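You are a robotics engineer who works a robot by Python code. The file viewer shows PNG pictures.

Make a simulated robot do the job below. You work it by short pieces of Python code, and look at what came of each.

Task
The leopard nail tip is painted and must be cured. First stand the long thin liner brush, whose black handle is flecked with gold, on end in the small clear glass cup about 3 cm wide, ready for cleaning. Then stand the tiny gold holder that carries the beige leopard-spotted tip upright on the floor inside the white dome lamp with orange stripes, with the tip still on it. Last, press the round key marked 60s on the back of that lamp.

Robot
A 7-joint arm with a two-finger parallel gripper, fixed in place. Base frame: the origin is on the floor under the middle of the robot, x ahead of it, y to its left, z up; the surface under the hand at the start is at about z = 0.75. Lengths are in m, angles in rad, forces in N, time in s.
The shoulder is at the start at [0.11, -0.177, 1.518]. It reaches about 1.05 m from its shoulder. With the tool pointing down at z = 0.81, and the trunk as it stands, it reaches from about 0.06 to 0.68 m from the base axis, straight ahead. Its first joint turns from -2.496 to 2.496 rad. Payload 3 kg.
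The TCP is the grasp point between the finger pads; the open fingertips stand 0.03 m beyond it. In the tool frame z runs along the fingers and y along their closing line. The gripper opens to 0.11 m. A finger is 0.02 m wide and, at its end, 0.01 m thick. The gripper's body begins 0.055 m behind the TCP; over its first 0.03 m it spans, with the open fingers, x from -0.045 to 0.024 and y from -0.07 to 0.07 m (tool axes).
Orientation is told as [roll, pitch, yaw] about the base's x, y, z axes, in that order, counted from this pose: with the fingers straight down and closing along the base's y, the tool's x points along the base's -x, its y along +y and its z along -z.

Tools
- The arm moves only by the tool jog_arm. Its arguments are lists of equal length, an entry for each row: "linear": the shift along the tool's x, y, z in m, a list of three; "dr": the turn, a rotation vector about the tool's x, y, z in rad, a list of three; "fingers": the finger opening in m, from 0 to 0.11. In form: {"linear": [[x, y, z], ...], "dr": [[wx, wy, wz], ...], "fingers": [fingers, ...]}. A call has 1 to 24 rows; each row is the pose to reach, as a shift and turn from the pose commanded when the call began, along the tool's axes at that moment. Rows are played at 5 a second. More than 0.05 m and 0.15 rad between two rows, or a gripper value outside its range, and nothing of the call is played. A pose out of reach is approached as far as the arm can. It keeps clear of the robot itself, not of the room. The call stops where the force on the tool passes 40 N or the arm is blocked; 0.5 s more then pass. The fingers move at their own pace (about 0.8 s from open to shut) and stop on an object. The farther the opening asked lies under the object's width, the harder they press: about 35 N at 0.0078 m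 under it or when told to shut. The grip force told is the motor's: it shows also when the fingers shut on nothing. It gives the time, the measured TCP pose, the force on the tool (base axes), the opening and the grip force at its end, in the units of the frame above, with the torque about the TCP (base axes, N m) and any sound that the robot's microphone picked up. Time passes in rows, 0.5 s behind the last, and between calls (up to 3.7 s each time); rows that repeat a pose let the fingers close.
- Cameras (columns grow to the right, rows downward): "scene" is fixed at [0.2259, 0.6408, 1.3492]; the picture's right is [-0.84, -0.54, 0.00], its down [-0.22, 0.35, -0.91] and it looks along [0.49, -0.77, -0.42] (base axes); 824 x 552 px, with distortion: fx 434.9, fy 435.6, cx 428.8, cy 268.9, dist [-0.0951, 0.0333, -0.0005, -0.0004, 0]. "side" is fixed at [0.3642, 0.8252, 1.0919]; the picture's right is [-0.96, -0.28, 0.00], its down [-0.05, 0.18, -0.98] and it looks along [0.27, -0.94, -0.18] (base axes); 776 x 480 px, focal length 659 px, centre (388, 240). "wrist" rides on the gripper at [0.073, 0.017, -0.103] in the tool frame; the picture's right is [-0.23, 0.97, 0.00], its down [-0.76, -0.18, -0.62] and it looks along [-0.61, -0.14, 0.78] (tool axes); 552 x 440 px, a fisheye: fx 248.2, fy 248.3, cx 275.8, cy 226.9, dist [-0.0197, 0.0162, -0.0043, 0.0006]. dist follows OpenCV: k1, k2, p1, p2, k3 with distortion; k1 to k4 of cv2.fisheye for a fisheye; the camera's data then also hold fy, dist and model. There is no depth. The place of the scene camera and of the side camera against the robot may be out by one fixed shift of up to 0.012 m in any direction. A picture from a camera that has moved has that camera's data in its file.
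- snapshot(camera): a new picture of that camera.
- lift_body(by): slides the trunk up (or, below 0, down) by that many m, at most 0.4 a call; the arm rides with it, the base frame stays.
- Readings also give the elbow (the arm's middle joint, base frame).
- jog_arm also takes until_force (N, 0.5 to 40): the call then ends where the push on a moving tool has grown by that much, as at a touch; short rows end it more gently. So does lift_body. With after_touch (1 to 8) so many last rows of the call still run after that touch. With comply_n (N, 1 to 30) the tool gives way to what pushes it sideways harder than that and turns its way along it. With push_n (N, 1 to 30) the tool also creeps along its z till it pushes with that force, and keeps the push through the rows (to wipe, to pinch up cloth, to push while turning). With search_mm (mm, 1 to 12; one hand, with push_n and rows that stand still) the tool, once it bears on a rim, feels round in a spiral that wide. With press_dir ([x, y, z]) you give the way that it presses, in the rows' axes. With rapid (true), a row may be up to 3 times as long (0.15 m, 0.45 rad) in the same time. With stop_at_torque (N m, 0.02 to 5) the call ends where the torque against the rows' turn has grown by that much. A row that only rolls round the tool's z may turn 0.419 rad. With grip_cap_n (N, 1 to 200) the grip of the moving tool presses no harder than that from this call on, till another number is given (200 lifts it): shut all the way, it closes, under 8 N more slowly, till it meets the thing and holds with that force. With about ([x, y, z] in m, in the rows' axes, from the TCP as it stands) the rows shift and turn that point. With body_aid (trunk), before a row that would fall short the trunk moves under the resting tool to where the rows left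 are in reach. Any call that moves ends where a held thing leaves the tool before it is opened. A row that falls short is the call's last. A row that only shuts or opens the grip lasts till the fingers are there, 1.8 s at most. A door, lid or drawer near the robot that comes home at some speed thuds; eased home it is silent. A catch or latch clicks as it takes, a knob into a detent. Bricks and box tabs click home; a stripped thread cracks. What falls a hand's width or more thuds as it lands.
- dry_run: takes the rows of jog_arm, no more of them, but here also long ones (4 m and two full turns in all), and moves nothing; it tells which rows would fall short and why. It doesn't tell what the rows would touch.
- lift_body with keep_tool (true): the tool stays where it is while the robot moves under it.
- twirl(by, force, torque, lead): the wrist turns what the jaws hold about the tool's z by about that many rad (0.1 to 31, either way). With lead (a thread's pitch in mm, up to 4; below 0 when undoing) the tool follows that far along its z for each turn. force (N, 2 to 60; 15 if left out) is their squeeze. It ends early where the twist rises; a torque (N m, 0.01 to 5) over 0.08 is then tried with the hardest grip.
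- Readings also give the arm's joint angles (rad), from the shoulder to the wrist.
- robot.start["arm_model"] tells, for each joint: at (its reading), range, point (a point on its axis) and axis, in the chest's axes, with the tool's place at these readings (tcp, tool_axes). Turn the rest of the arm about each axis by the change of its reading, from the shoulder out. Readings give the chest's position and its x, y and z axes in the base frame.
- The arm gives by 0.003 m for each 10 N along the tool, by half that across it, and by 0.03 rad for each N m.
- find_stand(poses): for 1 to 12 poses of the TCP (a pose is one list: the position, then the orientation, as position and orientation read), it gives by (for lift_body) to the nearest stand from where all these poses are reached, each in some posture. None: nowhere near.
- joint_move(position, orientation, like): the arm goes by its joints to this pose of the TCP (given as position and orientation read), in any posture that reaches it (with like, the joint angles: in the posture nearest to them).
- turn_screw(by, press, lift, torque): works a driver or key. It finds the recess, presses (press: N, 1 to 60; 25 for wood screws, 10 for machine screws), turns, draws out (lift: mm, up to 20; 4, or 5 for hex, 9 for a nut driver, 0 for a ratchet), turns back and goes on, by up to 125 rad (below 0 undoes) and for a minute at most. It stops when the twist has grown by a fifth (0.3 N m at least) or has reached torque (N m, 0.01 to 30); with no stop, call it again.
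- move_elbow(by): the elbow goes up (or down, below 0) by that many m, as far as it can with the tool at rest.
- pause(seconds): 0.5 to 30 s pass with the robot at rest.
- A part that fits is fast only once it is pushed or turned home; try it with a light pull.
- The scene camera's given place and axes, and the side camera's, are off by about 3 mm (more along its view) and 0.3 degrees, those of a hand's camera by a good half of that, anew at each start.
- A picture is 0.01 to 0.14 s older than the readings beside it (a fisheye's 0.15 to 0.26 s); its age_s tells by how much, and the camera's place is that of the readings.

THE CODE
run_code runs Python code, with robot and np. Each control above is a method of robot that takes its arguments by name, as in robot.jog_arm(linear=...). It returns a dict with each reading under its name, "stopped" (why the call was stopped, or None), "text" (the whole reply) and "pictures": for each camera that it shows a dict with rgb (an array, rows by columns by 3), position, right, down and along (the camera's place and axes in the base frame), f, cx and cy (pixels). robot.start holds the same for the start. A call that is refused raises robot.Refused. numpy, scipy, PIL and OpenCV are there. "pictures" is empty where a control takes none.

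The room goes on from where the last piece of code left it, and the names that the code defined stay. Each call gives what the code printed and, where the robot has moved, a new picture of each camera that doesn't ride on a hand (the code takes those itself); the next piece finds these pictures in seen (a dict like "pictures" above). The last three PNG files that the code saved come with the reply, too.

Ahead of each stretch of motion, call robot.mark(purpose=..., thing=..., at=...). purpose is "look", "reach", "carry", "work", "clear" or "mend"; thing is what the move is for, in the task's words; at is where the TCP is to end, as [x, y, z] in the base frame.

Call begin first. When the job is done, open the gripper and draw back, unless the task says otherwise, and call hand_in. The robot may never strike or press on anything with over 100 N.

Request:
begin()

```text
The code runs in /workdir/runs/start0.
time_s: 0.0
position: [0.7574, 0.0798, 1.1411]
orientation: [0.0, 0.002, 0.0]
contact_force: [-1.2, -0.8, -0.6]
moment: [0.0, 0.01, 0.01]
finger_gap: 0.1102
gripper_force: 0.1
joint angles: [-0.187, 0.572, -0.131, -0.003, 0.037, -0.565, 0.452]
elbow: [0.5593, -0.0118, 1.4057]
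trunk travel left (down, up): [-0.825, 0.065]
chest position: [0.0031, -0.0015, 1.4331]
chest axes: [[1.0, -0.0002, -0.0024], [0.0002, 1.0, 0.0006], [0.0024, -0.0006, 1.0]]
at 0 s; pictures: scene, side
```

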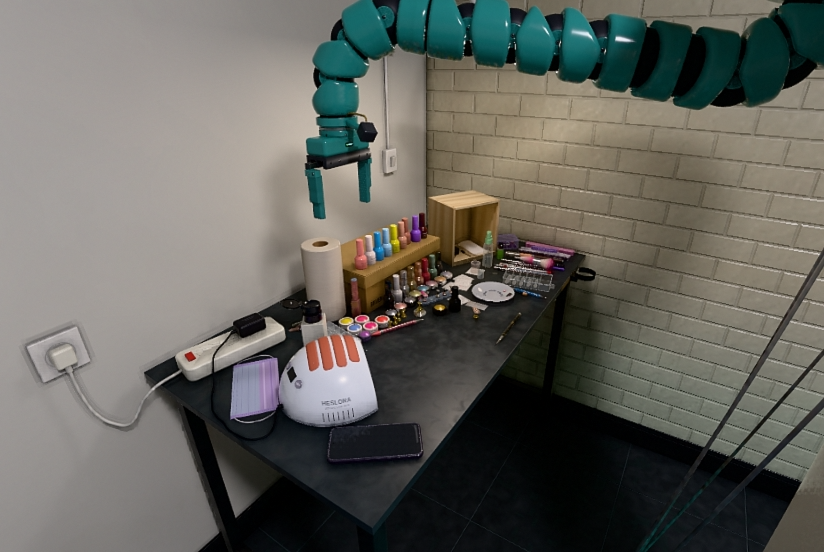

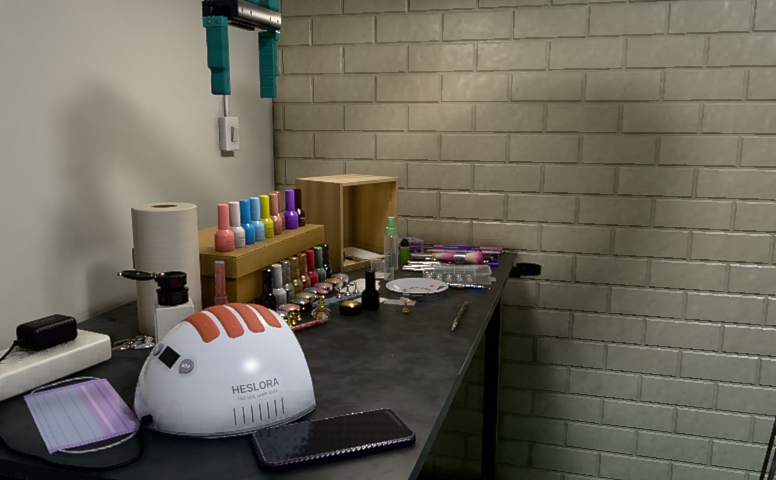

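```python
from PIL import Image
import cv2, os
print(robot.start.keys())
print(robot.start['arm_model'])
for k,v in robot.start['pictures'].items():
    print(k,{a:b for a,b in v.items() if a!='rgb'})
r=robot.snapshot(camera='wrist')
print(r['text'])
w=r['pictures']['wrist']
print({a:b for a,b in w.items() if a!='rgb'})
def save(img,name,box=None,s=1):
    im=Image.fromarray(np.asarray(img).astype(np.uint8))
    if box: im=im.crop(box)
    if s!=1: im=im.resize((int(im.width*s),int(im.height*s)),Image.LANCZOS)
    im.save(name)
save(w['rgb'],'w0.png',s=2)
P0=robot.start['pictures']
save(P0['scene']['rgb'],'a.png',(400,220,600,360),6)
save(P0['side']['rgb'],'b.png',(320,200,540,350),6)
```

```text
dict_keys(['stopped', 'text', 'time_s', 'position', 'orientation', 'contact_force', 'moment', 'finger_gap', 'gripper_force', 'joint angles', 'elbow', 'trunk travel left (down, up)', 'chest position', 'chest axes', 'pictures', 'arm_model'])
{'at': [-0.18745, 0.57264, -0.13107, -0.00384, 0.03735, -0.56584, 0.45221], 'range': [[-2.46091, 2.46091], [-0.41888, 0.64577], [-0.62832, 0.62832], [-0.29671, 0.64577], [-2.86234, 2.86234], [-0.68068, 0.68068], [-3.00197, 3.00197]], 'point': [[0.1063, -0.1764, 0.0855], [0.1997, -0.1588, -0.0809], [0.3241, -0.1265, -0.0616], [0.5563, -0.0137, -0.0256], [0.6144, 0.0145, -0.0172], [0.7519, 0.0809, -0.0921], [0.7521, 0.0809, -0.1521]], 'axis': [[0.0024, -0.0006, -1.0], [0.5589, -2.9475, 0.003], [0.2932, 0.0536, -1.9777], [1.7268, -3.6046, 0.1583], [0.8921, 0.433, 0.1287], [1.3091, -2.6993, 0.0075], [0.0035, -0.0011, -1.0]], 'slides': [False, False, False, False, False, False, False], 'tcp': [0.7526, 0.0807, -0.2871], 'tool_axes': [[-1.0, 0.0006, -0.0035], [0.0006, 1.0, -0.0011], [0.0035, -0.0011, -1.0]]}
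scene {'position': array([0.2259, 0.6408, 1.3492]), 'right': array([-0.8439, -0.5365,  0.    ]), 'down': array([-0.2244,  0.353 , -0.9083]), 'along': array([ 0.4873, -0.7666, -0.4182]), 'f': 434.9, 'cx': 428.8, 'cy': 268.9, 'fy': 435.6, 'dist': array([-0.0951,  0.0333, -0.0005, -0.0004,  0.    ]), 'model': 'radial', 'age_s': 0.042}
wrist {'position': array([0.6866, 0.0967, 1.2451]), 'right': array([ 2.276e-01,  9.738e-01, -7.000e-04]), 'down': array([ 0.7626, -0.1777,  0.6219]), 'along': array([ 0.6055, -0.1421, -0.7831]), 'f': 248.2, 'cx': 275.8, 'cy': 226.9, 'fy': 248.3, 'dist': array([-0.0197,  0.0162, -0.0043,  0.0006]), 'model': 'fisheye', 'age_s': 0.211}
side {'position': array([0.3642, 0.8252, 1.0919]), 'right': array([-0.9606, -0.2778,  0.    ]), 'down': array([-0.0509,  0.1759, -0.9831]), 'along': array([ 0.2731, -0.9444, -0.1831]), 'f': 659.4, 'cx': 388.0, 'cy': 240.0, 'age_s': 0.049}
taken
{'position': array([0.6866, 0.0967, 1.2451]), 'right': array([ 2.276e-01,  9.738e-01, -7.000e-04]), 'down': array([ 0.7626, -0.1777,  0.6219]), 'along': array([ 0.6055, -0.1421, -0.7831]), 'f': 248.2, 'cx': 275.8, 'cy': 226.9, 'fy': 248.3, 'dist': array([-0.0197,  0.0162, -0.0043,  0.0006]), 'model': 'fisheye', 'age_s': 0.211}
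at 0 s; pictures: w0.png, a.png, b.png
```

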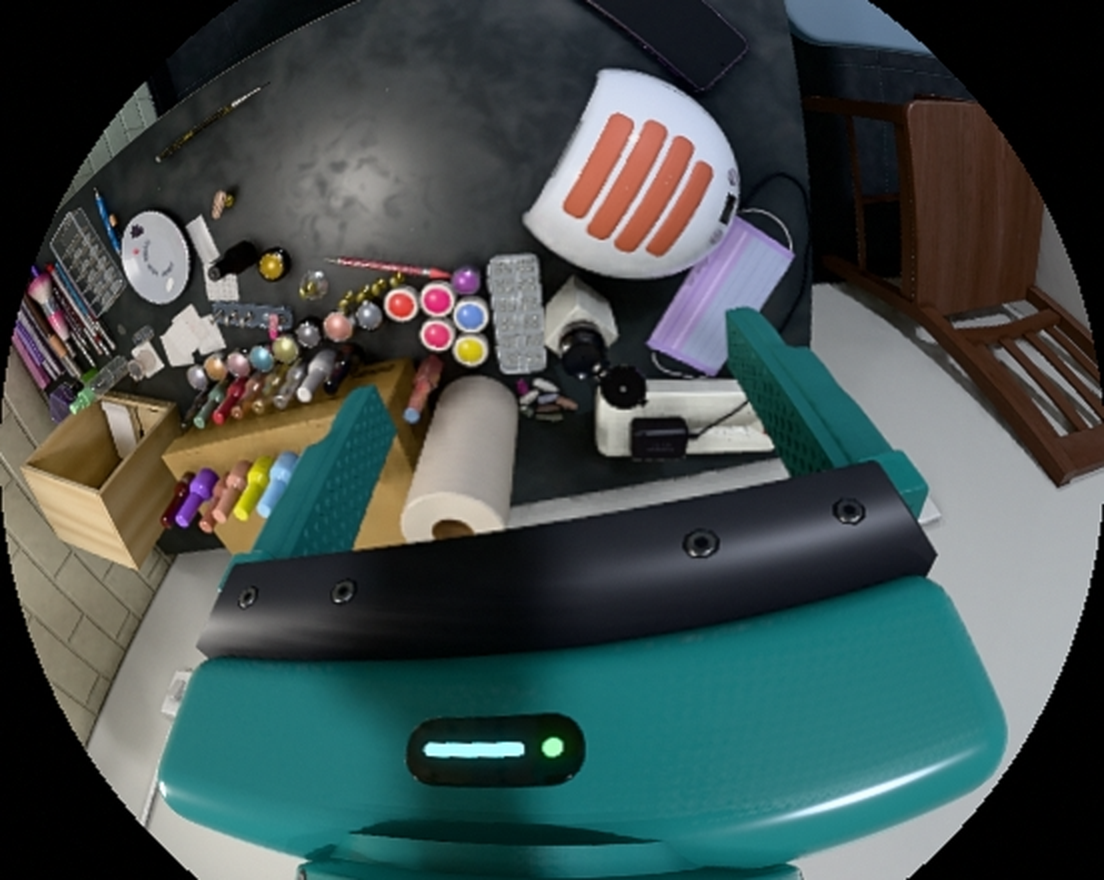

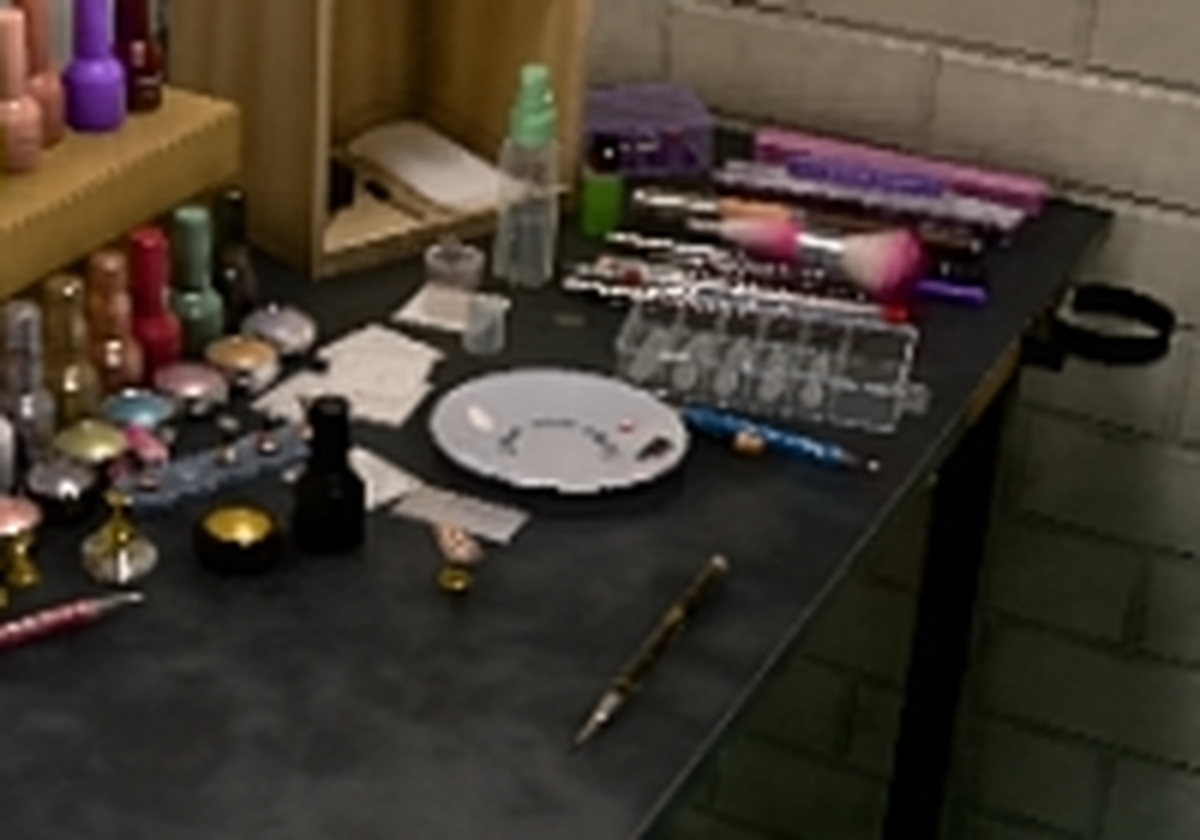

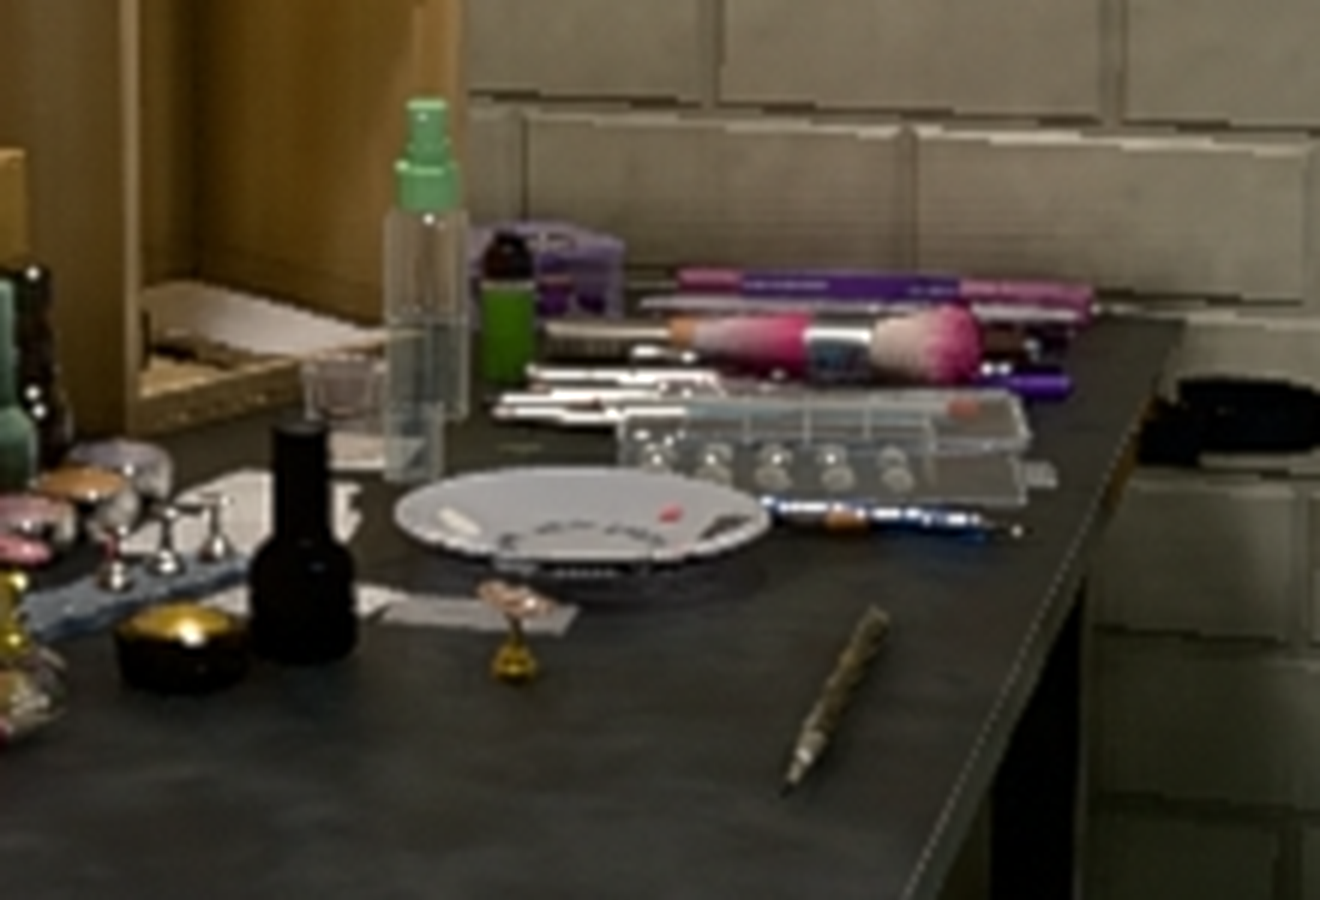

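```python
from scipy.spatial.transform import Rotation as Rot
def Kmat(c): return np.array([[c['f'],0,c['cx']],[0,c.get('fy',c['f']),c['cy']],[0,0,1.]])
def Rc(c): return np.array([c['right'],c['down'],c['along']]).T
def ray(c,u,v):
    p=np.array([[[u,v]]],float)
    if c.get('model')=='fisheye':
        x=(u-c['cx'])/c['f']; y=(v-c['cy'])/c['fy']; td=np.hypot(x,y); th=td; k=c['dist']
        for i in range(30):
            th=td/(1+k[0]*th**2+k[1]*th**4+k[2]*th**6+k[3]*th**8)
        d=np.array([x/td*np.sin(th),y/td*np.sin(th),np.cos(th)])
    elif 'dist' in c:
        n=cv2.undistortPoints(p,Kmat(c),np.array(c['dist']))[0,0]; d=np.array([n[0],n[1],1])
    else:
        d=np.array([(u-c['cx'])/c['f'],(v-c['cy'])/c['f'],1])
    d=Rc(c)@d
    return np.array(c['position']),d/np.linalg.norm(d)
def proj(c,X):
    X=np.atleast_2d(X); q=(X-np.array(c['position']))@Rc(c)
    if c.get('model')=='fisheye':
        r=np.hypot(q[:,0],q[:,1]); th=np.arctan2(r,q[:,2]); k=c['dist']
        td=th*(1+k[0]*th**2+k[1]*th**4+k[2]*th**6+k[3]*th**8)
        o=np.c_[c['cx']+c['f']*td*q[:,0]/r,c['cy']+c['fy']*td*q[:,1]/r]
    else:
        o=cv2.projectPoints(q.reshape(-1,1,3),np.zeros(3),np.zeros(3),Kmat(c),np.array(c.get('dist',np.zeros(5))))[0].reshape(-1,2)
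    return o
def onz(c,u,v,z):
    o,d=ray(c,u,v); return o+d*(z-o[2])/d[2]
def tri(*obs):
    A=np.zeros((3,3));b=np.zeros(3)
    for c,u,v in obs:
        o,d=ray(c,u,v); M=np.eye(3)-np.outer(d,d); A+=M;b+=M@o
    X=np.linalg.solve(A,b)
    return X,[np.round(proj(c,X)[0]-[u,v],1) for c,u,v in obs]
np.set_printoptions(precision=4,suppress=True,linewidth=150)
from PIL import ImageDraw
def crop(c,name,box,s,pts=None,gamma=1,grid=10):
    img=np.asarray(c['rgb'] if isinstance(c,dict) else c).astype(float)
    img=(255*(img/255).clip(0,1)**(1/gamma)).astype(np.uint8)
    im=Image.fromarray(img).crop(box); im=im.resize((int(im.width*s),int(im.height*s)),Image.BICUBIC)
    d=ImageDraw.Draw(im)
    f=lambda u,v:((u+.5-box[0])*s,(v+.5-box[1])*s)
    if grid:
        for u in range((box[0]//grid+1)*grid,box[2],grid):
            x=f(u,0)[0]; d.line([x,0,x,8],fill='yellow'); d.text((x+2,8),str(u),fill='yellow')
        for v in range((box[1]//grid+1)*grid,box[3],grid):
            y=f(0,v)[1]; d.line([0,y,8,y],fill='yellow'); d.text((10,y-5),str(v),fill='yellow')
    if pts is not None:
        for u,v in pts:
            x,y=f(u,v); d.ellipse([x-1.5,y-1.5,x+1.5,y+1.5],fill='red')
    if name: im.save(name)
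    return im
# average several stills to cut the grain
def avg(cam,n=6):
    L=[robot.snapshot(camera=cam)['pictures'][cam] for i in range(n)]
    c=dict(L[-1]); c['rgb']=np.mean([l['rgb'] for l in L],0); return c
SC=avg('scene');SD=avg('side');W0=avg('wrist')
crop(SC,'a.png',(455,240,535,350),9,gamma=1.3)
crop(SD,'b.png',(355,235,485,340),9,gamma=1.3)
crop(W0,'c.png',(30,30,170,220),6,gamma=1.3)
```

```text
at 0 s; pictures: a.png, b.png, c.png
```

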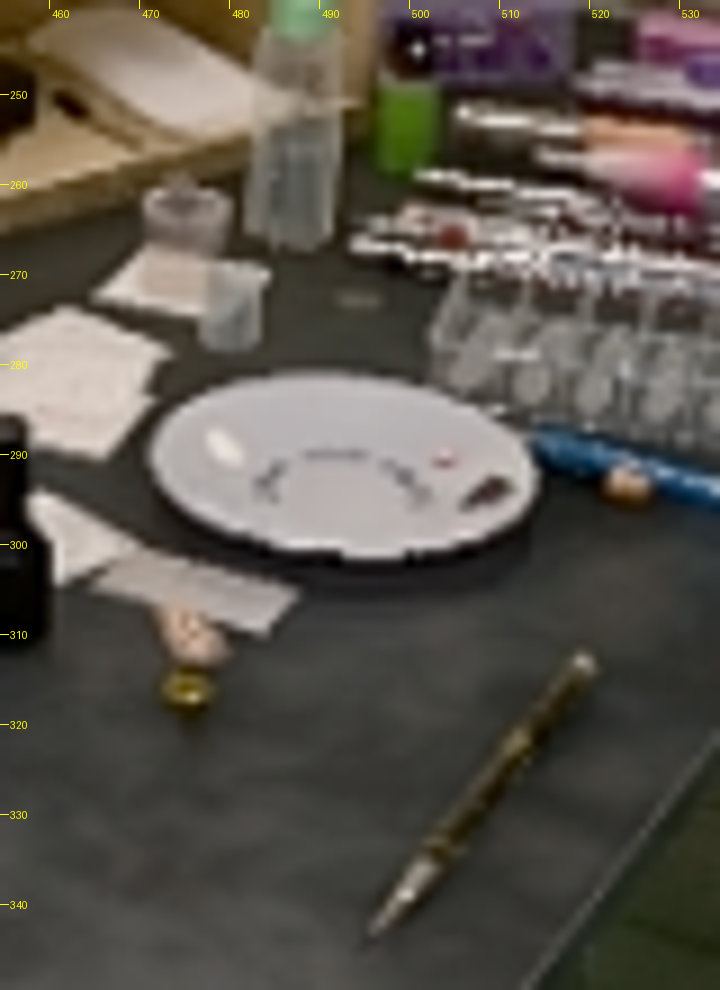

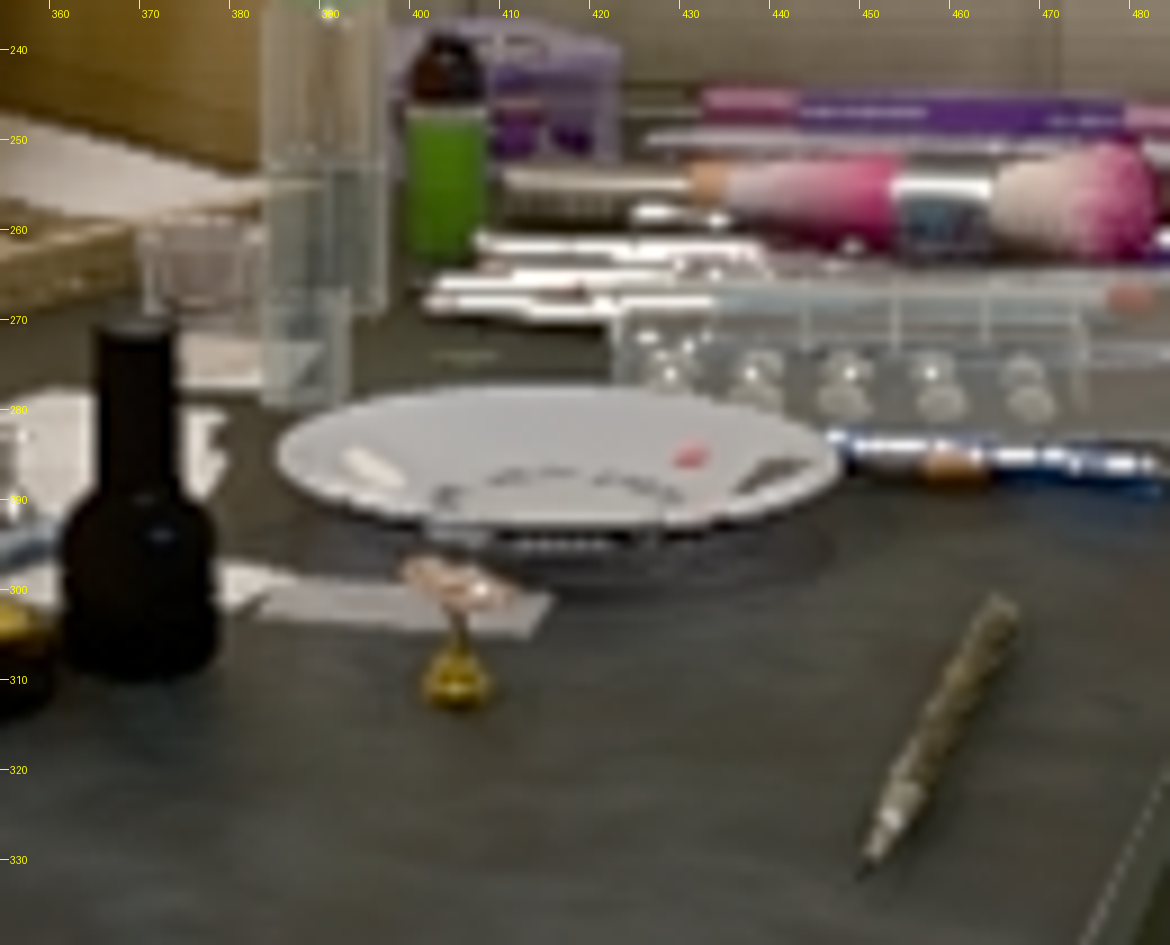

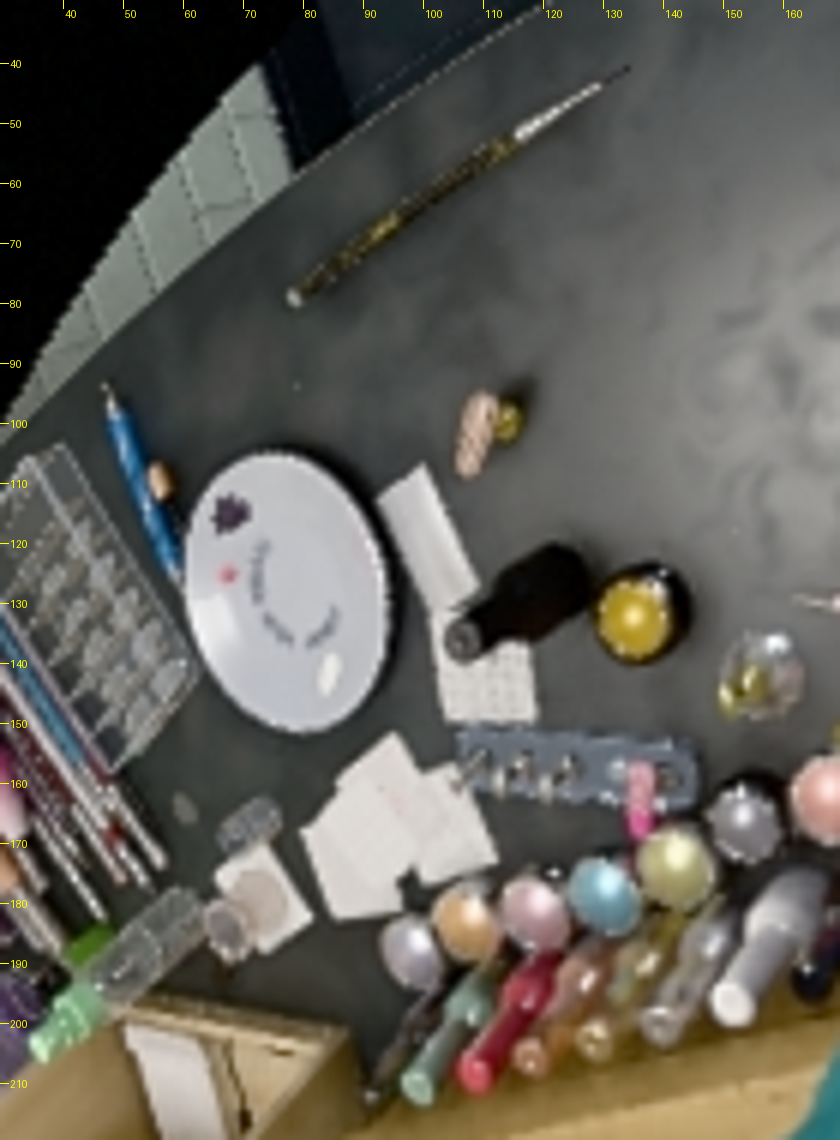

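```python
F={
'butt':[(SC,519.3,313.3),(SD,465.7,301.8),(W0,78.5,79)],
'ferrule_end':[(SC,496.3,342.3),(SD,451,330.3),(W0,129.3,43.8)],
'ferrule_start':[(SC,502.3,335.3),(SD,455.3,322.3),(W0,115.5,52)],
'holderbase':[(SC,475.4,316.3),(SD,405.3,310.5),(W0,113.8,99.7)],
'tip':[(SC,475.8,310),(SD,405.5,299.3),(W0,108.8,101.8)],
'blackbottletop':[(SC,454.5,286.6),(SD,369.7,270.7),(W0,106.7,135.7)],
'spraytop':[(SC,488.7,231.2),(SD,390.8,216.8),(W0,36,203.7)],
'cuptop':[(SC,475.3,262.3),(SD,376.8,259.7),(W0,67.3,184.3)],
'cupbot':[(SC,475,269),(SD,377,274.5),(W0,73,179.5)],
'captop':[(SC,480.5,269.6),(SD,388.5,267),(W0,68.7,168.5)],
'reddot':[(SC,503.9,290.5),(SD,431.2,285.4),(W0,67.6,125.1)],
}
for k,o in F.items():
    print(k,*tri(*o),' | fixed',tri(*o[:2])[0])
crop(SC,'a.png',(265,320,395,440),8,gamma=1.2)
crop(SD,'b.png',(120,290,330,450),6,gamma=1.2)
crop(W0,'c.png',(245,20,395,160),7,gamma=1.2)
```

```text
butt [ 0.5507 -0.3201  0.7658] [array([1.2, 0.4]), array([-0.8, -1.1]), array([0.7, 0.3])]  | fixed [ 0.5514 -0.3193  0.7653]
ferrule_end [ 0.5475 -0.1665  0.7625] [array([1. , 1.2]), array([-0.4, -2.1]), array([0.7, 0.8])]  | fixed [ 0.5508 -0.1742  0.758 ]
ferrule_start [ 0.5475 -0.2021  0.7638] [array([1.2, 0.6]), array([-0.6, -1.4]), array([0.8, 0.5])]  | fixed [ 0.549  -0.2038  0.7622]
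holderbase [ 0.6438 -0.2483  0.7628] [array([1.1, 0.6]), array([-0.3, -1.4]), array([0.9, 0.6])]  | fixed [ 0.6462 -0.2514  0.7606]
tip [ 0.6437 -0.2483  0.7825] [array([1.1, 0.4]), array([-0.4, -1.2]), array([1. , 0.5])]  | fixed [ 0.645  -0.2486  0.7816]
blackbottletop [ 0.7091 -0.2511  0.8298] [array([1.4, 0.9]), array([-0.1, -1.8]), array([1.4, 0.9])]  | fixed [ 0.7132 -0.2563  0.8269]
spraytop [ 0.7563 -0.5512  0.8813] [array([1. , 1.2]), array([-0.2, -1.9]), array([0.8, 0.7])]  | fixed [ 0.7636 -0.5672  0.8767]
cuptop [ 0.7695 -0.4911  0.7954] [array([0.8, 0.7]), array([ 0.1, -1.3]), array([0.8, 0.6])]  | fixed [ 0.7745 -0.4999  0.7918]
cupbot [ 0.772  -0.4985  0.7641] [array([1., 2.]), array([-0.1, -2.7]), array([0.6, 1.1])]  | fixed [ 0.7843 -0.5253  0.7542]
captop [ 0.7345 -0.4584  0.7901] [array([0.9, 1.2]), array([-0.1, -1.9]), array([0.8, 0.7])]  | fixed [ 0.7413 -0.4726  0.7845]
reddot [ 0.6338 -0.4091  0.7695] [array([1.1, 0.8]), array([-0.6, -1.6]), array([0.7, 0.5])]  | fixed [ 0.6368 -0.4154  0.7663]
at 0 s; pictures: a.png, b.png, c.png
```

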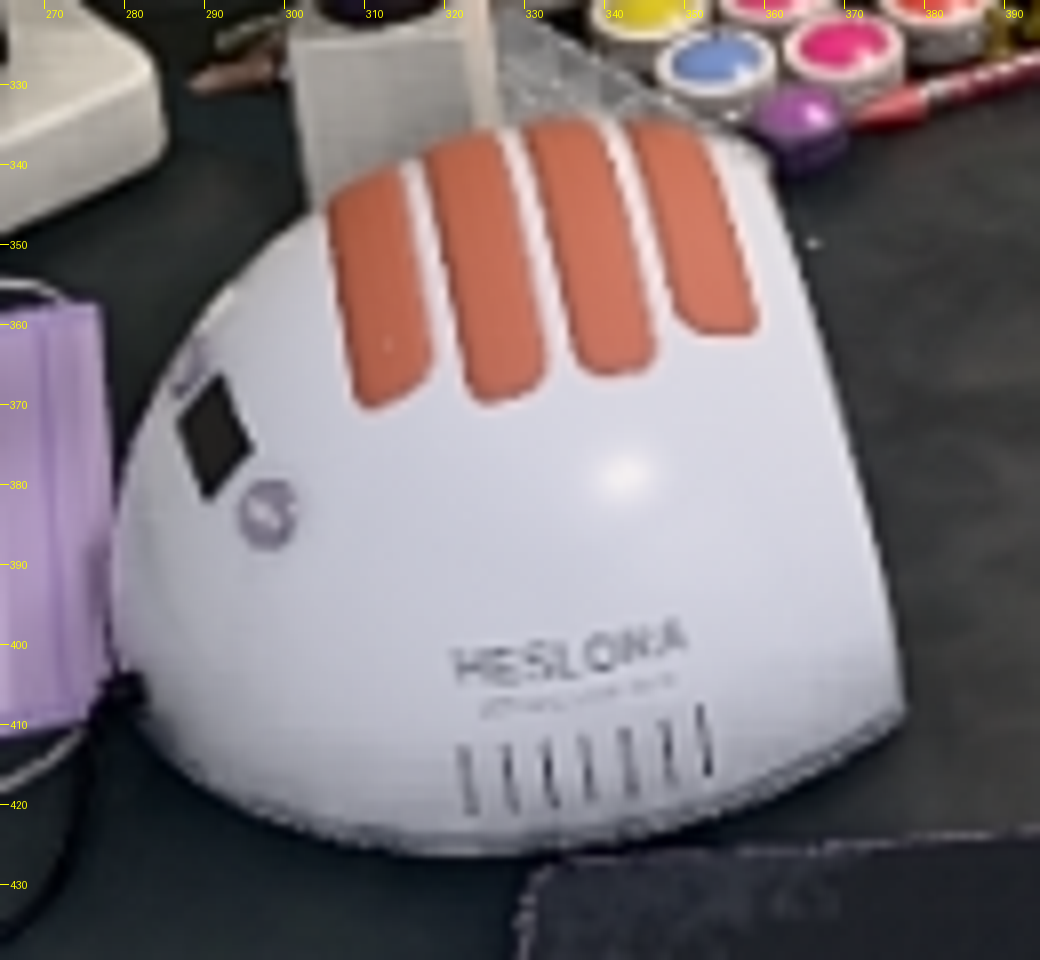

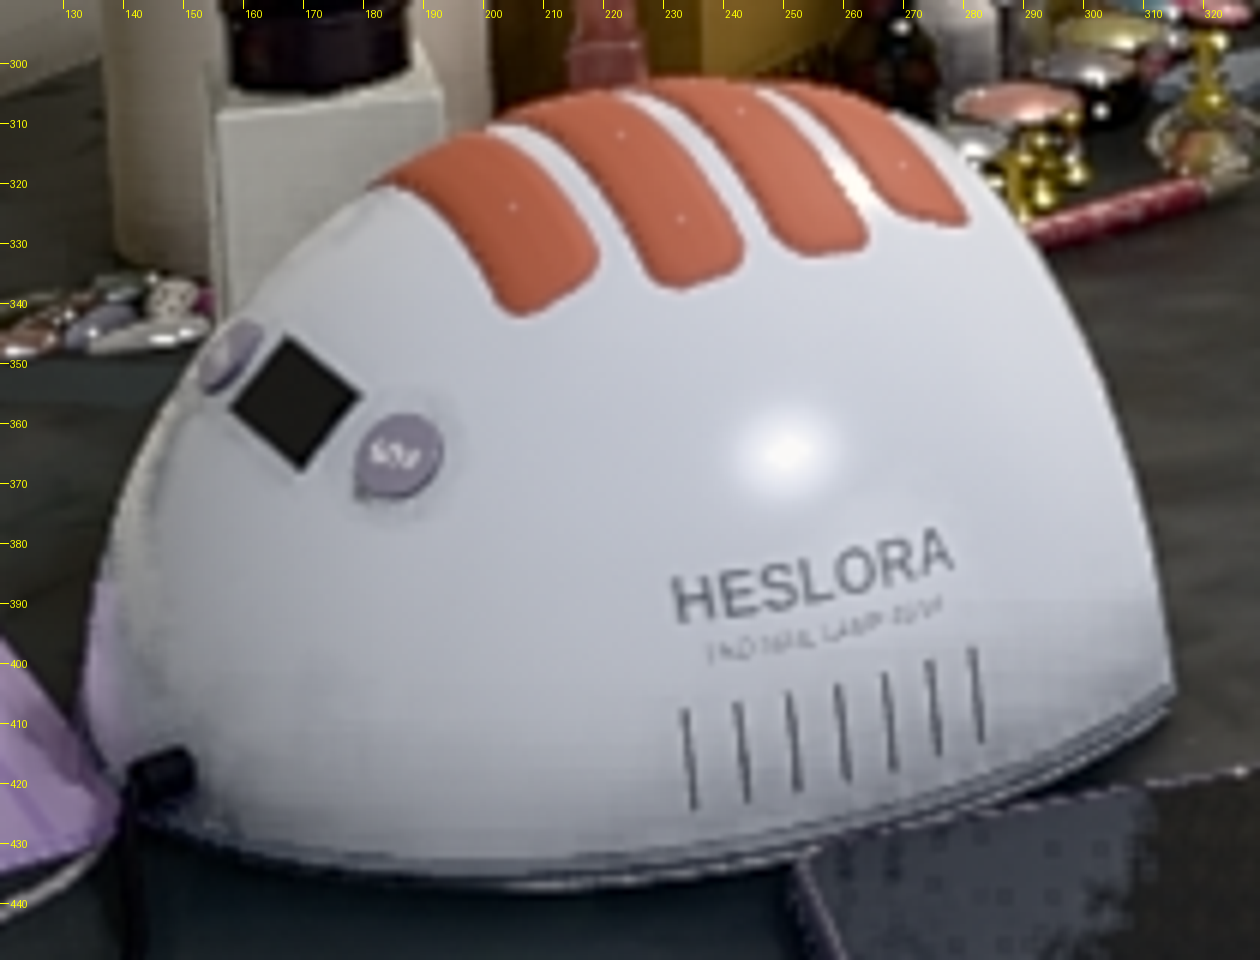

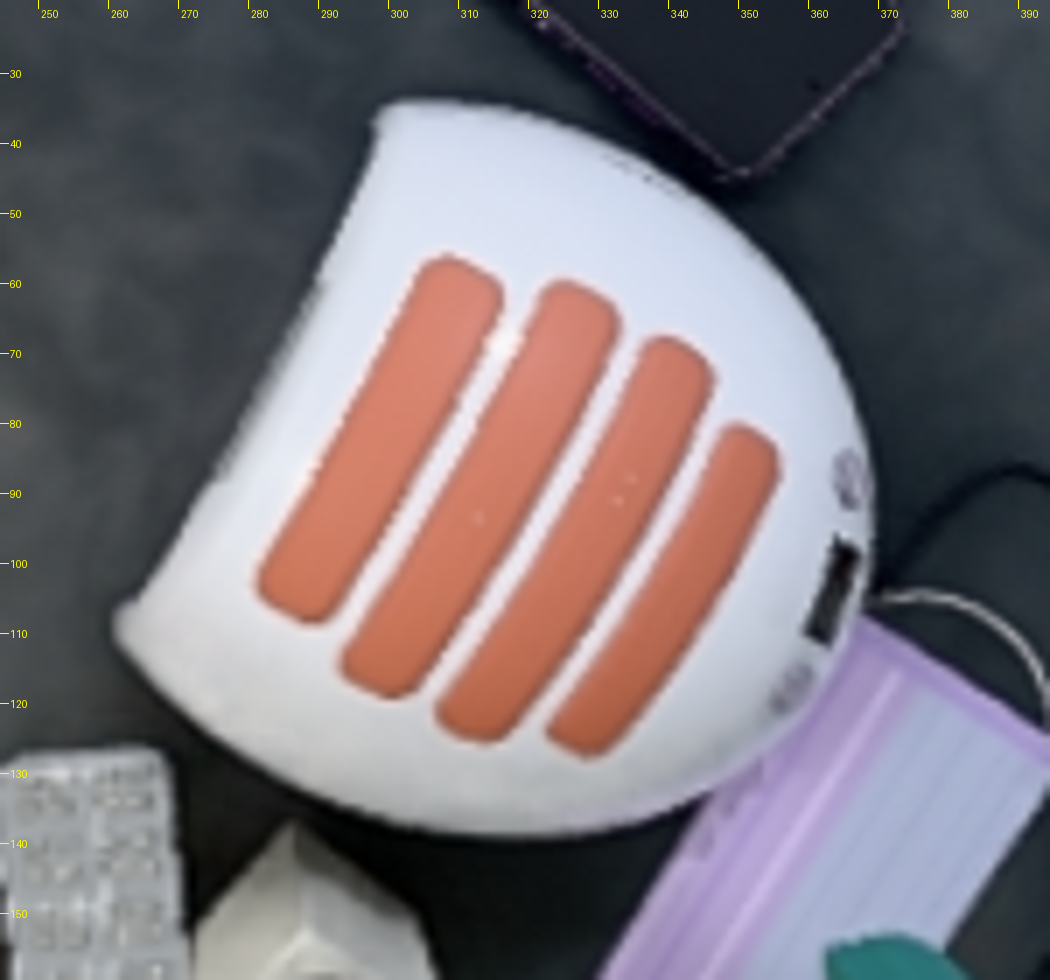

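```python
F.update({
'key60':[(SC,297.9,383.7),(SD,186,365.3),(W0,365.6,88)],
'keyB':[(SC,288.2,365.8),(SD,157.8,349),(W0,357.6,118)],
'disp_top_near':[(SC,296.2,375.6),(SD,179.6,355.7),(W0,364.2,96.2)],
'disp_top_far':[(SC,292.2,366),(SD,167.3,345.2),(W0,359.7,110.2)],
'disp_bot_near':[(SC,290.4,382.3),(SD,169.7,368.3),(W0,367.7,98)],
'disp_bot_far':[(SC,286.5,372.6),(SD,157.8,357.2),(W0,363.2,112)],
'corner_near':[(SC,377.6,408),(SD,315,404),(W0,298.7,35.5)],
's1':[(SC,355,361.2),(SD,276,326.8),(W0,311.5,57.2)],
's2':[(SC,342,366.3),(SD,257.5,332),(W0,328.5,60.5)],
's3':[(SC,328,369.3),(SD,236.5,336.5),(W0,342.8,68.8)],
's4':[(SC,314.5,369),(SD,213,339.5),(W0,352.8,81.5)],
})
for k,o in F.items():
    print(k,*tri(*o),' | fixed',tri(*o[:2])[0])
print('far corner', onz(W0,260.7,108.5,0.765), onz(W0,298.7,35.5,0.765))
for p in [(290,60),(283,76),(276,88),(265,104)]:
    print(p,[onz(W0,*p,z) for z in (0.80,0.82,0.84)])
crop(SC,'a.png',(295,140,385,230),10,gamma=1.3)
crop(SD,'b.png',(190,0,300,110),9,gamma=1.3)
crop(W0,'c.png',(100,130,480,300),3,gamma=1.2,grid=20)
```

```text
butt [ 0.5507 -0.3201  0.7658] [array([1.2, 0.4]), array([-0.8, -1.1]), array([0.7, 0.3])]  | fixed [ 0.5514 -0.3193  0.7653]
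ferrule_end [ 0.5475 -0.1665  0.7625] [array([1. , 1.2]), array([-0.4, -2.1]), array([0.7, 0.8])]  | fixed [ 0.5508 -0.1742  0.758 ]
ferrule_start [ 0.5475 -0.2021  0.7638] [array([1.2, 0.6]), array([-0.6, -1.4]), array([0.8, 0.5])]  | fixed [ 0.549  -0.2038  0.7622]
holderbase [ 0.6438 -0.2483  0.7628] [array([1.1, 0.6]), array([-0.3, -1.4]), array([0.9, 0.6])]  | fixed [ 0.6462 -0.2514  0.7606]
tip [ 0.6437 -0.2483  0.7825] [array([1.1, 0.4]), array([-0.4, -1.2]), array([1. , 0.5])]  | fixed [ 0.645  -0.2486  0.7816]
blackbottletop [ 0.7091 -0.2511  0.8298] [array([1.4, 0.9]), array([-0.1, -1.8]), array([1.4, 0.9])]  | fixed [ 0.7132 -0.2563  0.8269]
spraytop [ 0.7563 -0.5512  0.8813] [array([1. , 1.2]), array([-0.2, -1.9]), array([0.8, 0.7])]  | fixed [ 0.7636 -0.5672  0.8767]
cuptop [ 0.7695 -0.4911  0.7954] [array([0.8, 0.7]), array([ 0.1, -1.3]), array([0.8, 0.6])]  | fixed [ 0.7745 -0.4999  0.7918]
cupbot [ 0.772  -0.4985  0.7641] [array([1., 2.]), array([-0.1, -2.7]), array([0.6, 1.1])]  | fixed [ 0.7843 -0.5253  0.7542]
captop [ 0.7345 -0.4584  0.7901] [array([0.9, 1.2]), array([-0.1, -1.9]), array([0.8, 0.7])]  | fixed [ 0.7413 -0.4726  0.7845]
reddot [ 0.6338 -0.4091  0.7695] [array([1.1, 0.8]), array([-0.6, -1.6]), array([0.7, 0.5])]  | fixed [ 0.6368 -0.4154  0.7663]
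key60 [0.7596 0.2384 0.8287] [array([3. , 0.4]), array([0.7, 0.4]), array([2.7, 2.5])]  | fixed [0.7584 0.2441 0.8326]
keyB [0.8104 0.216  0.8338] [array([2.8, 0.3]), array([0.5, 0.7]), array([2.5, 2.4])]  | fixed [0.8081 0.2222 0.8382]
disp_top_near [0.772  0.231  0.8362] [array([2.5, 0.7]), array([ 0.6, -0.1]), array([2.2, 2.3])]  | fixed [0.7723 0.2344 0.8385]
disp_top_far [0.795  0.2189 0.8413] [array([2.6, 0.5]), array([0.9, 0.3]), array([2.5, 2.5])]  | fixed [0.7945 0.2234 0.8443]
disp_bot_near [0.7784 0.2411 0.8246] [array([2.7, 0.6]), array([0.6, 0.1]), array([2.3, 2.4])]  | fixed [0.7781 0.2453 0.8275]
disp_bot_far [0.8018 0.2286 0.8296] [array([2.8, 0.3]), array([0.5, 0.7]), array([2.5, 2.3])]  | fixed [0.7995 0.2348 0.8339]
corner_near [0.6486 0.1509 0.7606] [array([ 2.4, -0.2]), array([-0.1, -0.1]), array([2. , 1.4])]  | fixed [0.6472 0.1576 0.7646]
s1 [0.6946 0.1526 0.8523] [array([2.6, 0.5]), array([ 0.1, -0.7]), array([2.5, 2.2])]  | fixed [0.6948 0.1566 0.8541]
s2 [0.7044 0.1776 0.8526] [array([2.6, 0.4]), array([ 1.1, -0.4]), array([2.8, 2.7])]  | fixed [0.7051 0.1817 0.8545]
s3 [0.7203 0.1976 0.852 ] [array([2.8, 0.3]), array([ 0.8, -0.1]), array([2.8, 2.6])]  | fixed [0.7201 0.2025 0.8547]
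s4 [0.7426 0.2104 0.8509] [array([2.6, 0.6]), array([ 0.5, -0.3]), array([2.4, 2.4])]  | fixed [0.7428 0.2142 0.8531]
far corner [0.7709 0.0471 0.765 ] [0.6456 0.1476 0.765 ]
(290, 60) [array([0.6895, 0.1201, 0.8   ]), array([0.6893, 0.119 , 0.82  ]), array([0.6892, 0.118 , 0.84  ])]
(283, 76) [array([0.7154, 0.1022, 0.8   ]), array([0.7141, 0.1019, 0.82  ]), array([0.7128, 0.1017, 0.84  ])]
(276, 88) [array([0.7341, 0.0856, 0.8   ]), array([0.732 , 0.0861, 0.82  ]), array([0.7298, 0.0866, 0.84  ])]
(265, 104) [array([0.7584, 0.0601, 0.8   ]), array([0.7552, 0.0618, 0.82  ]), array([0.7519, 0.0634, 0.84  ])]
at 0 s; pictures: a.png, b.png, c.png
```

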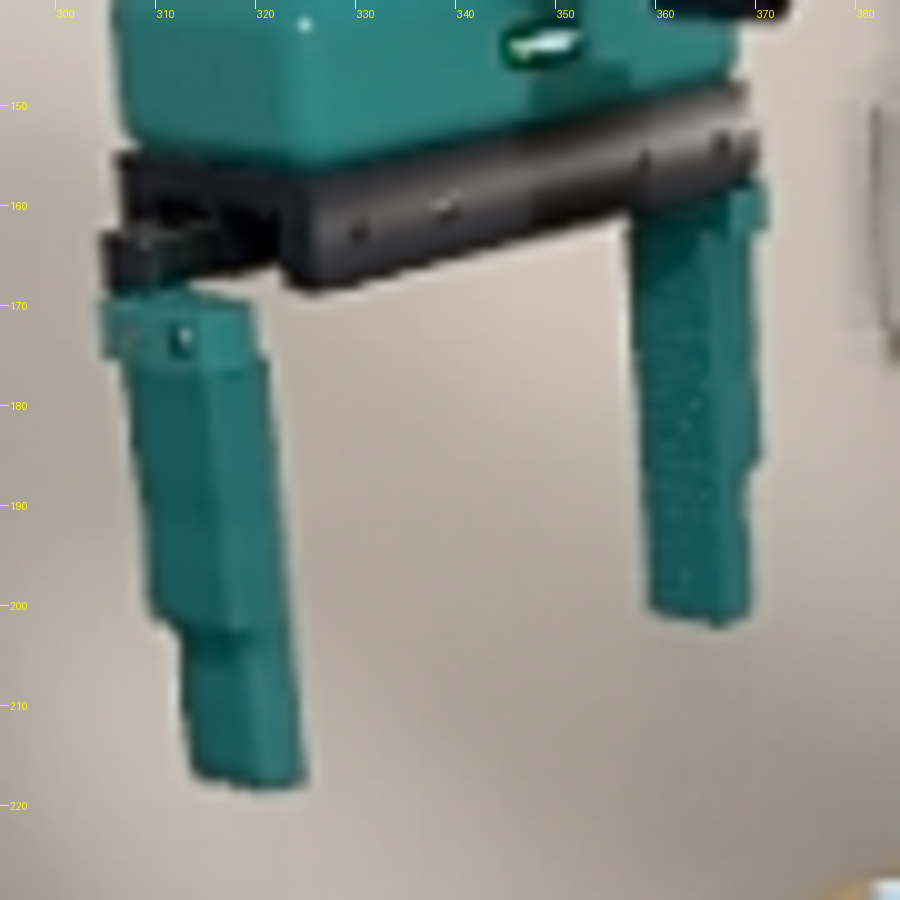

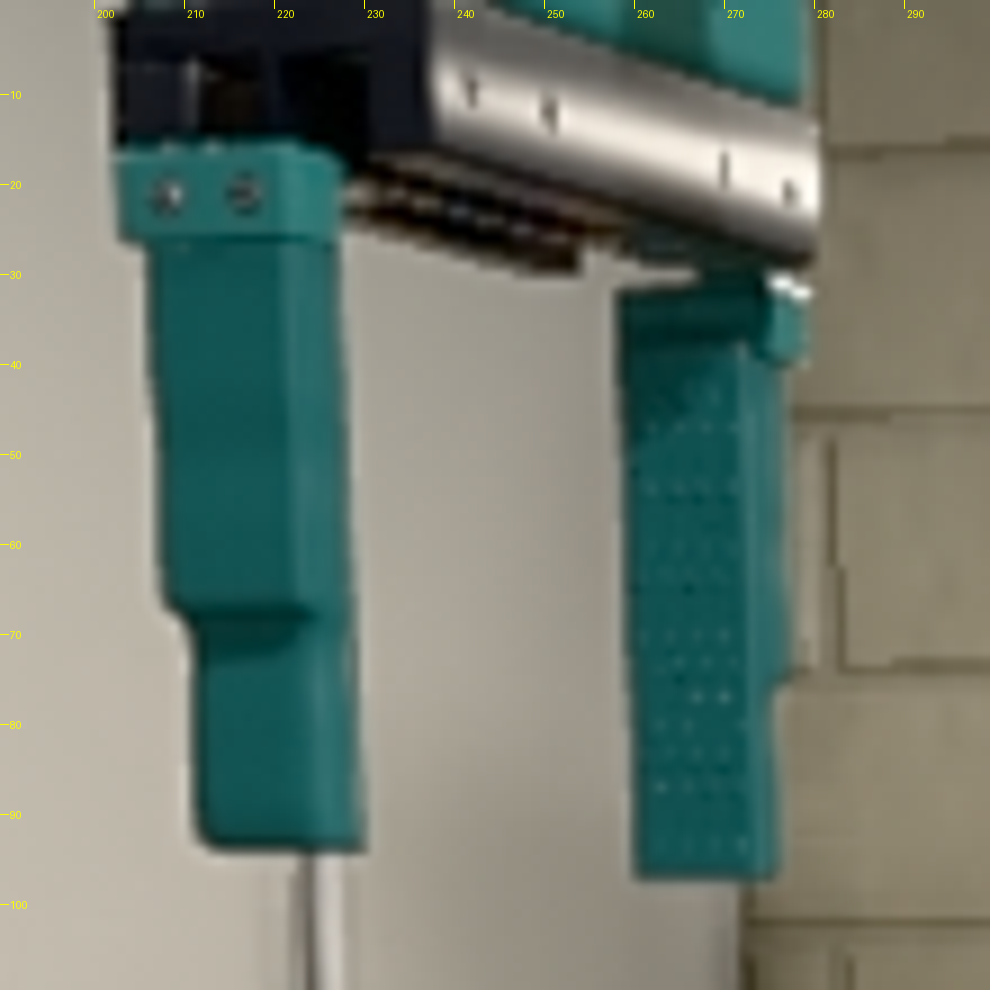

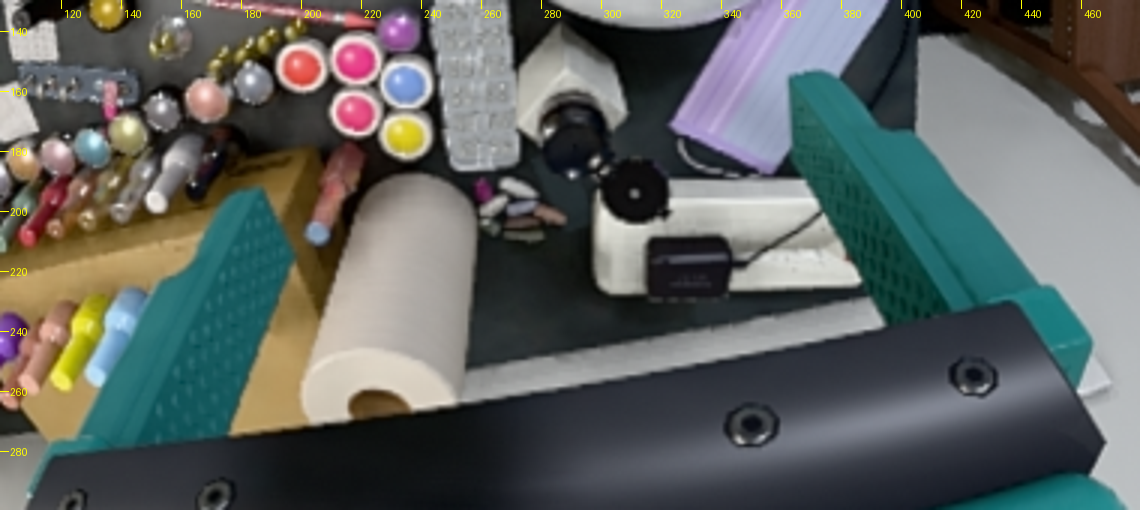

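```python
R0=np.diag([-1.,1,-1])
def Rof(o): return Rot.from_euler('xyz',o).as_matrix()@R0
def oof(R): return Rot.from_matrix(R@R0).as_euler('xyz')
st=robot.start
p=np.array(st['position']);R=Rof(st['orientation'])
def fingers(p,R,g):
    return np.array([p+R@[x,s*(g/2+t),0.03] for s in(1,-1) for t in (0,0.01) for x in (-.01,.01)])
fp=fingers(p,R,0.11)
for c in (SC,SD,W0): print(np.round(proj(c,fp),1).tolist())
crop(SC,'a.png',(295,180,385,230),12,proj(SC,fp),gamma=1.3)
crop(SD,'b.png',(190,60,300,110),10,proj(SD,fp),gamma=1.3)
crop(W0,'c.png',(150,140,410,240),5,proj(W0,fp),gamma=1.2,grid=20)
```

```text
[[322.1, 220.6], [330.5, 222.5], [318.0, 222.2], [326.3, 224.1], [363.2, 205.2], [371.3, 206.8], [366.6, 204.0], [374.6, 205.5]]
[[218.1, 100.2], [233.7, 100.1], [213.5, 100.0], [229.3, 99.8], [261.9, 102.3], [275.9, 102.1], [265.4, 102.4], [279.2, 102.3]]
[[363.5, 181.8], [361.8, 153.1], [378.0, 179.4], [377.2, 150.8], [200.4, 213.7], [188.9, 189.4], [188.0, 216.6], [176.1, 192.9]]
at 0 s; pictures: a.png, b.png, c.png
```

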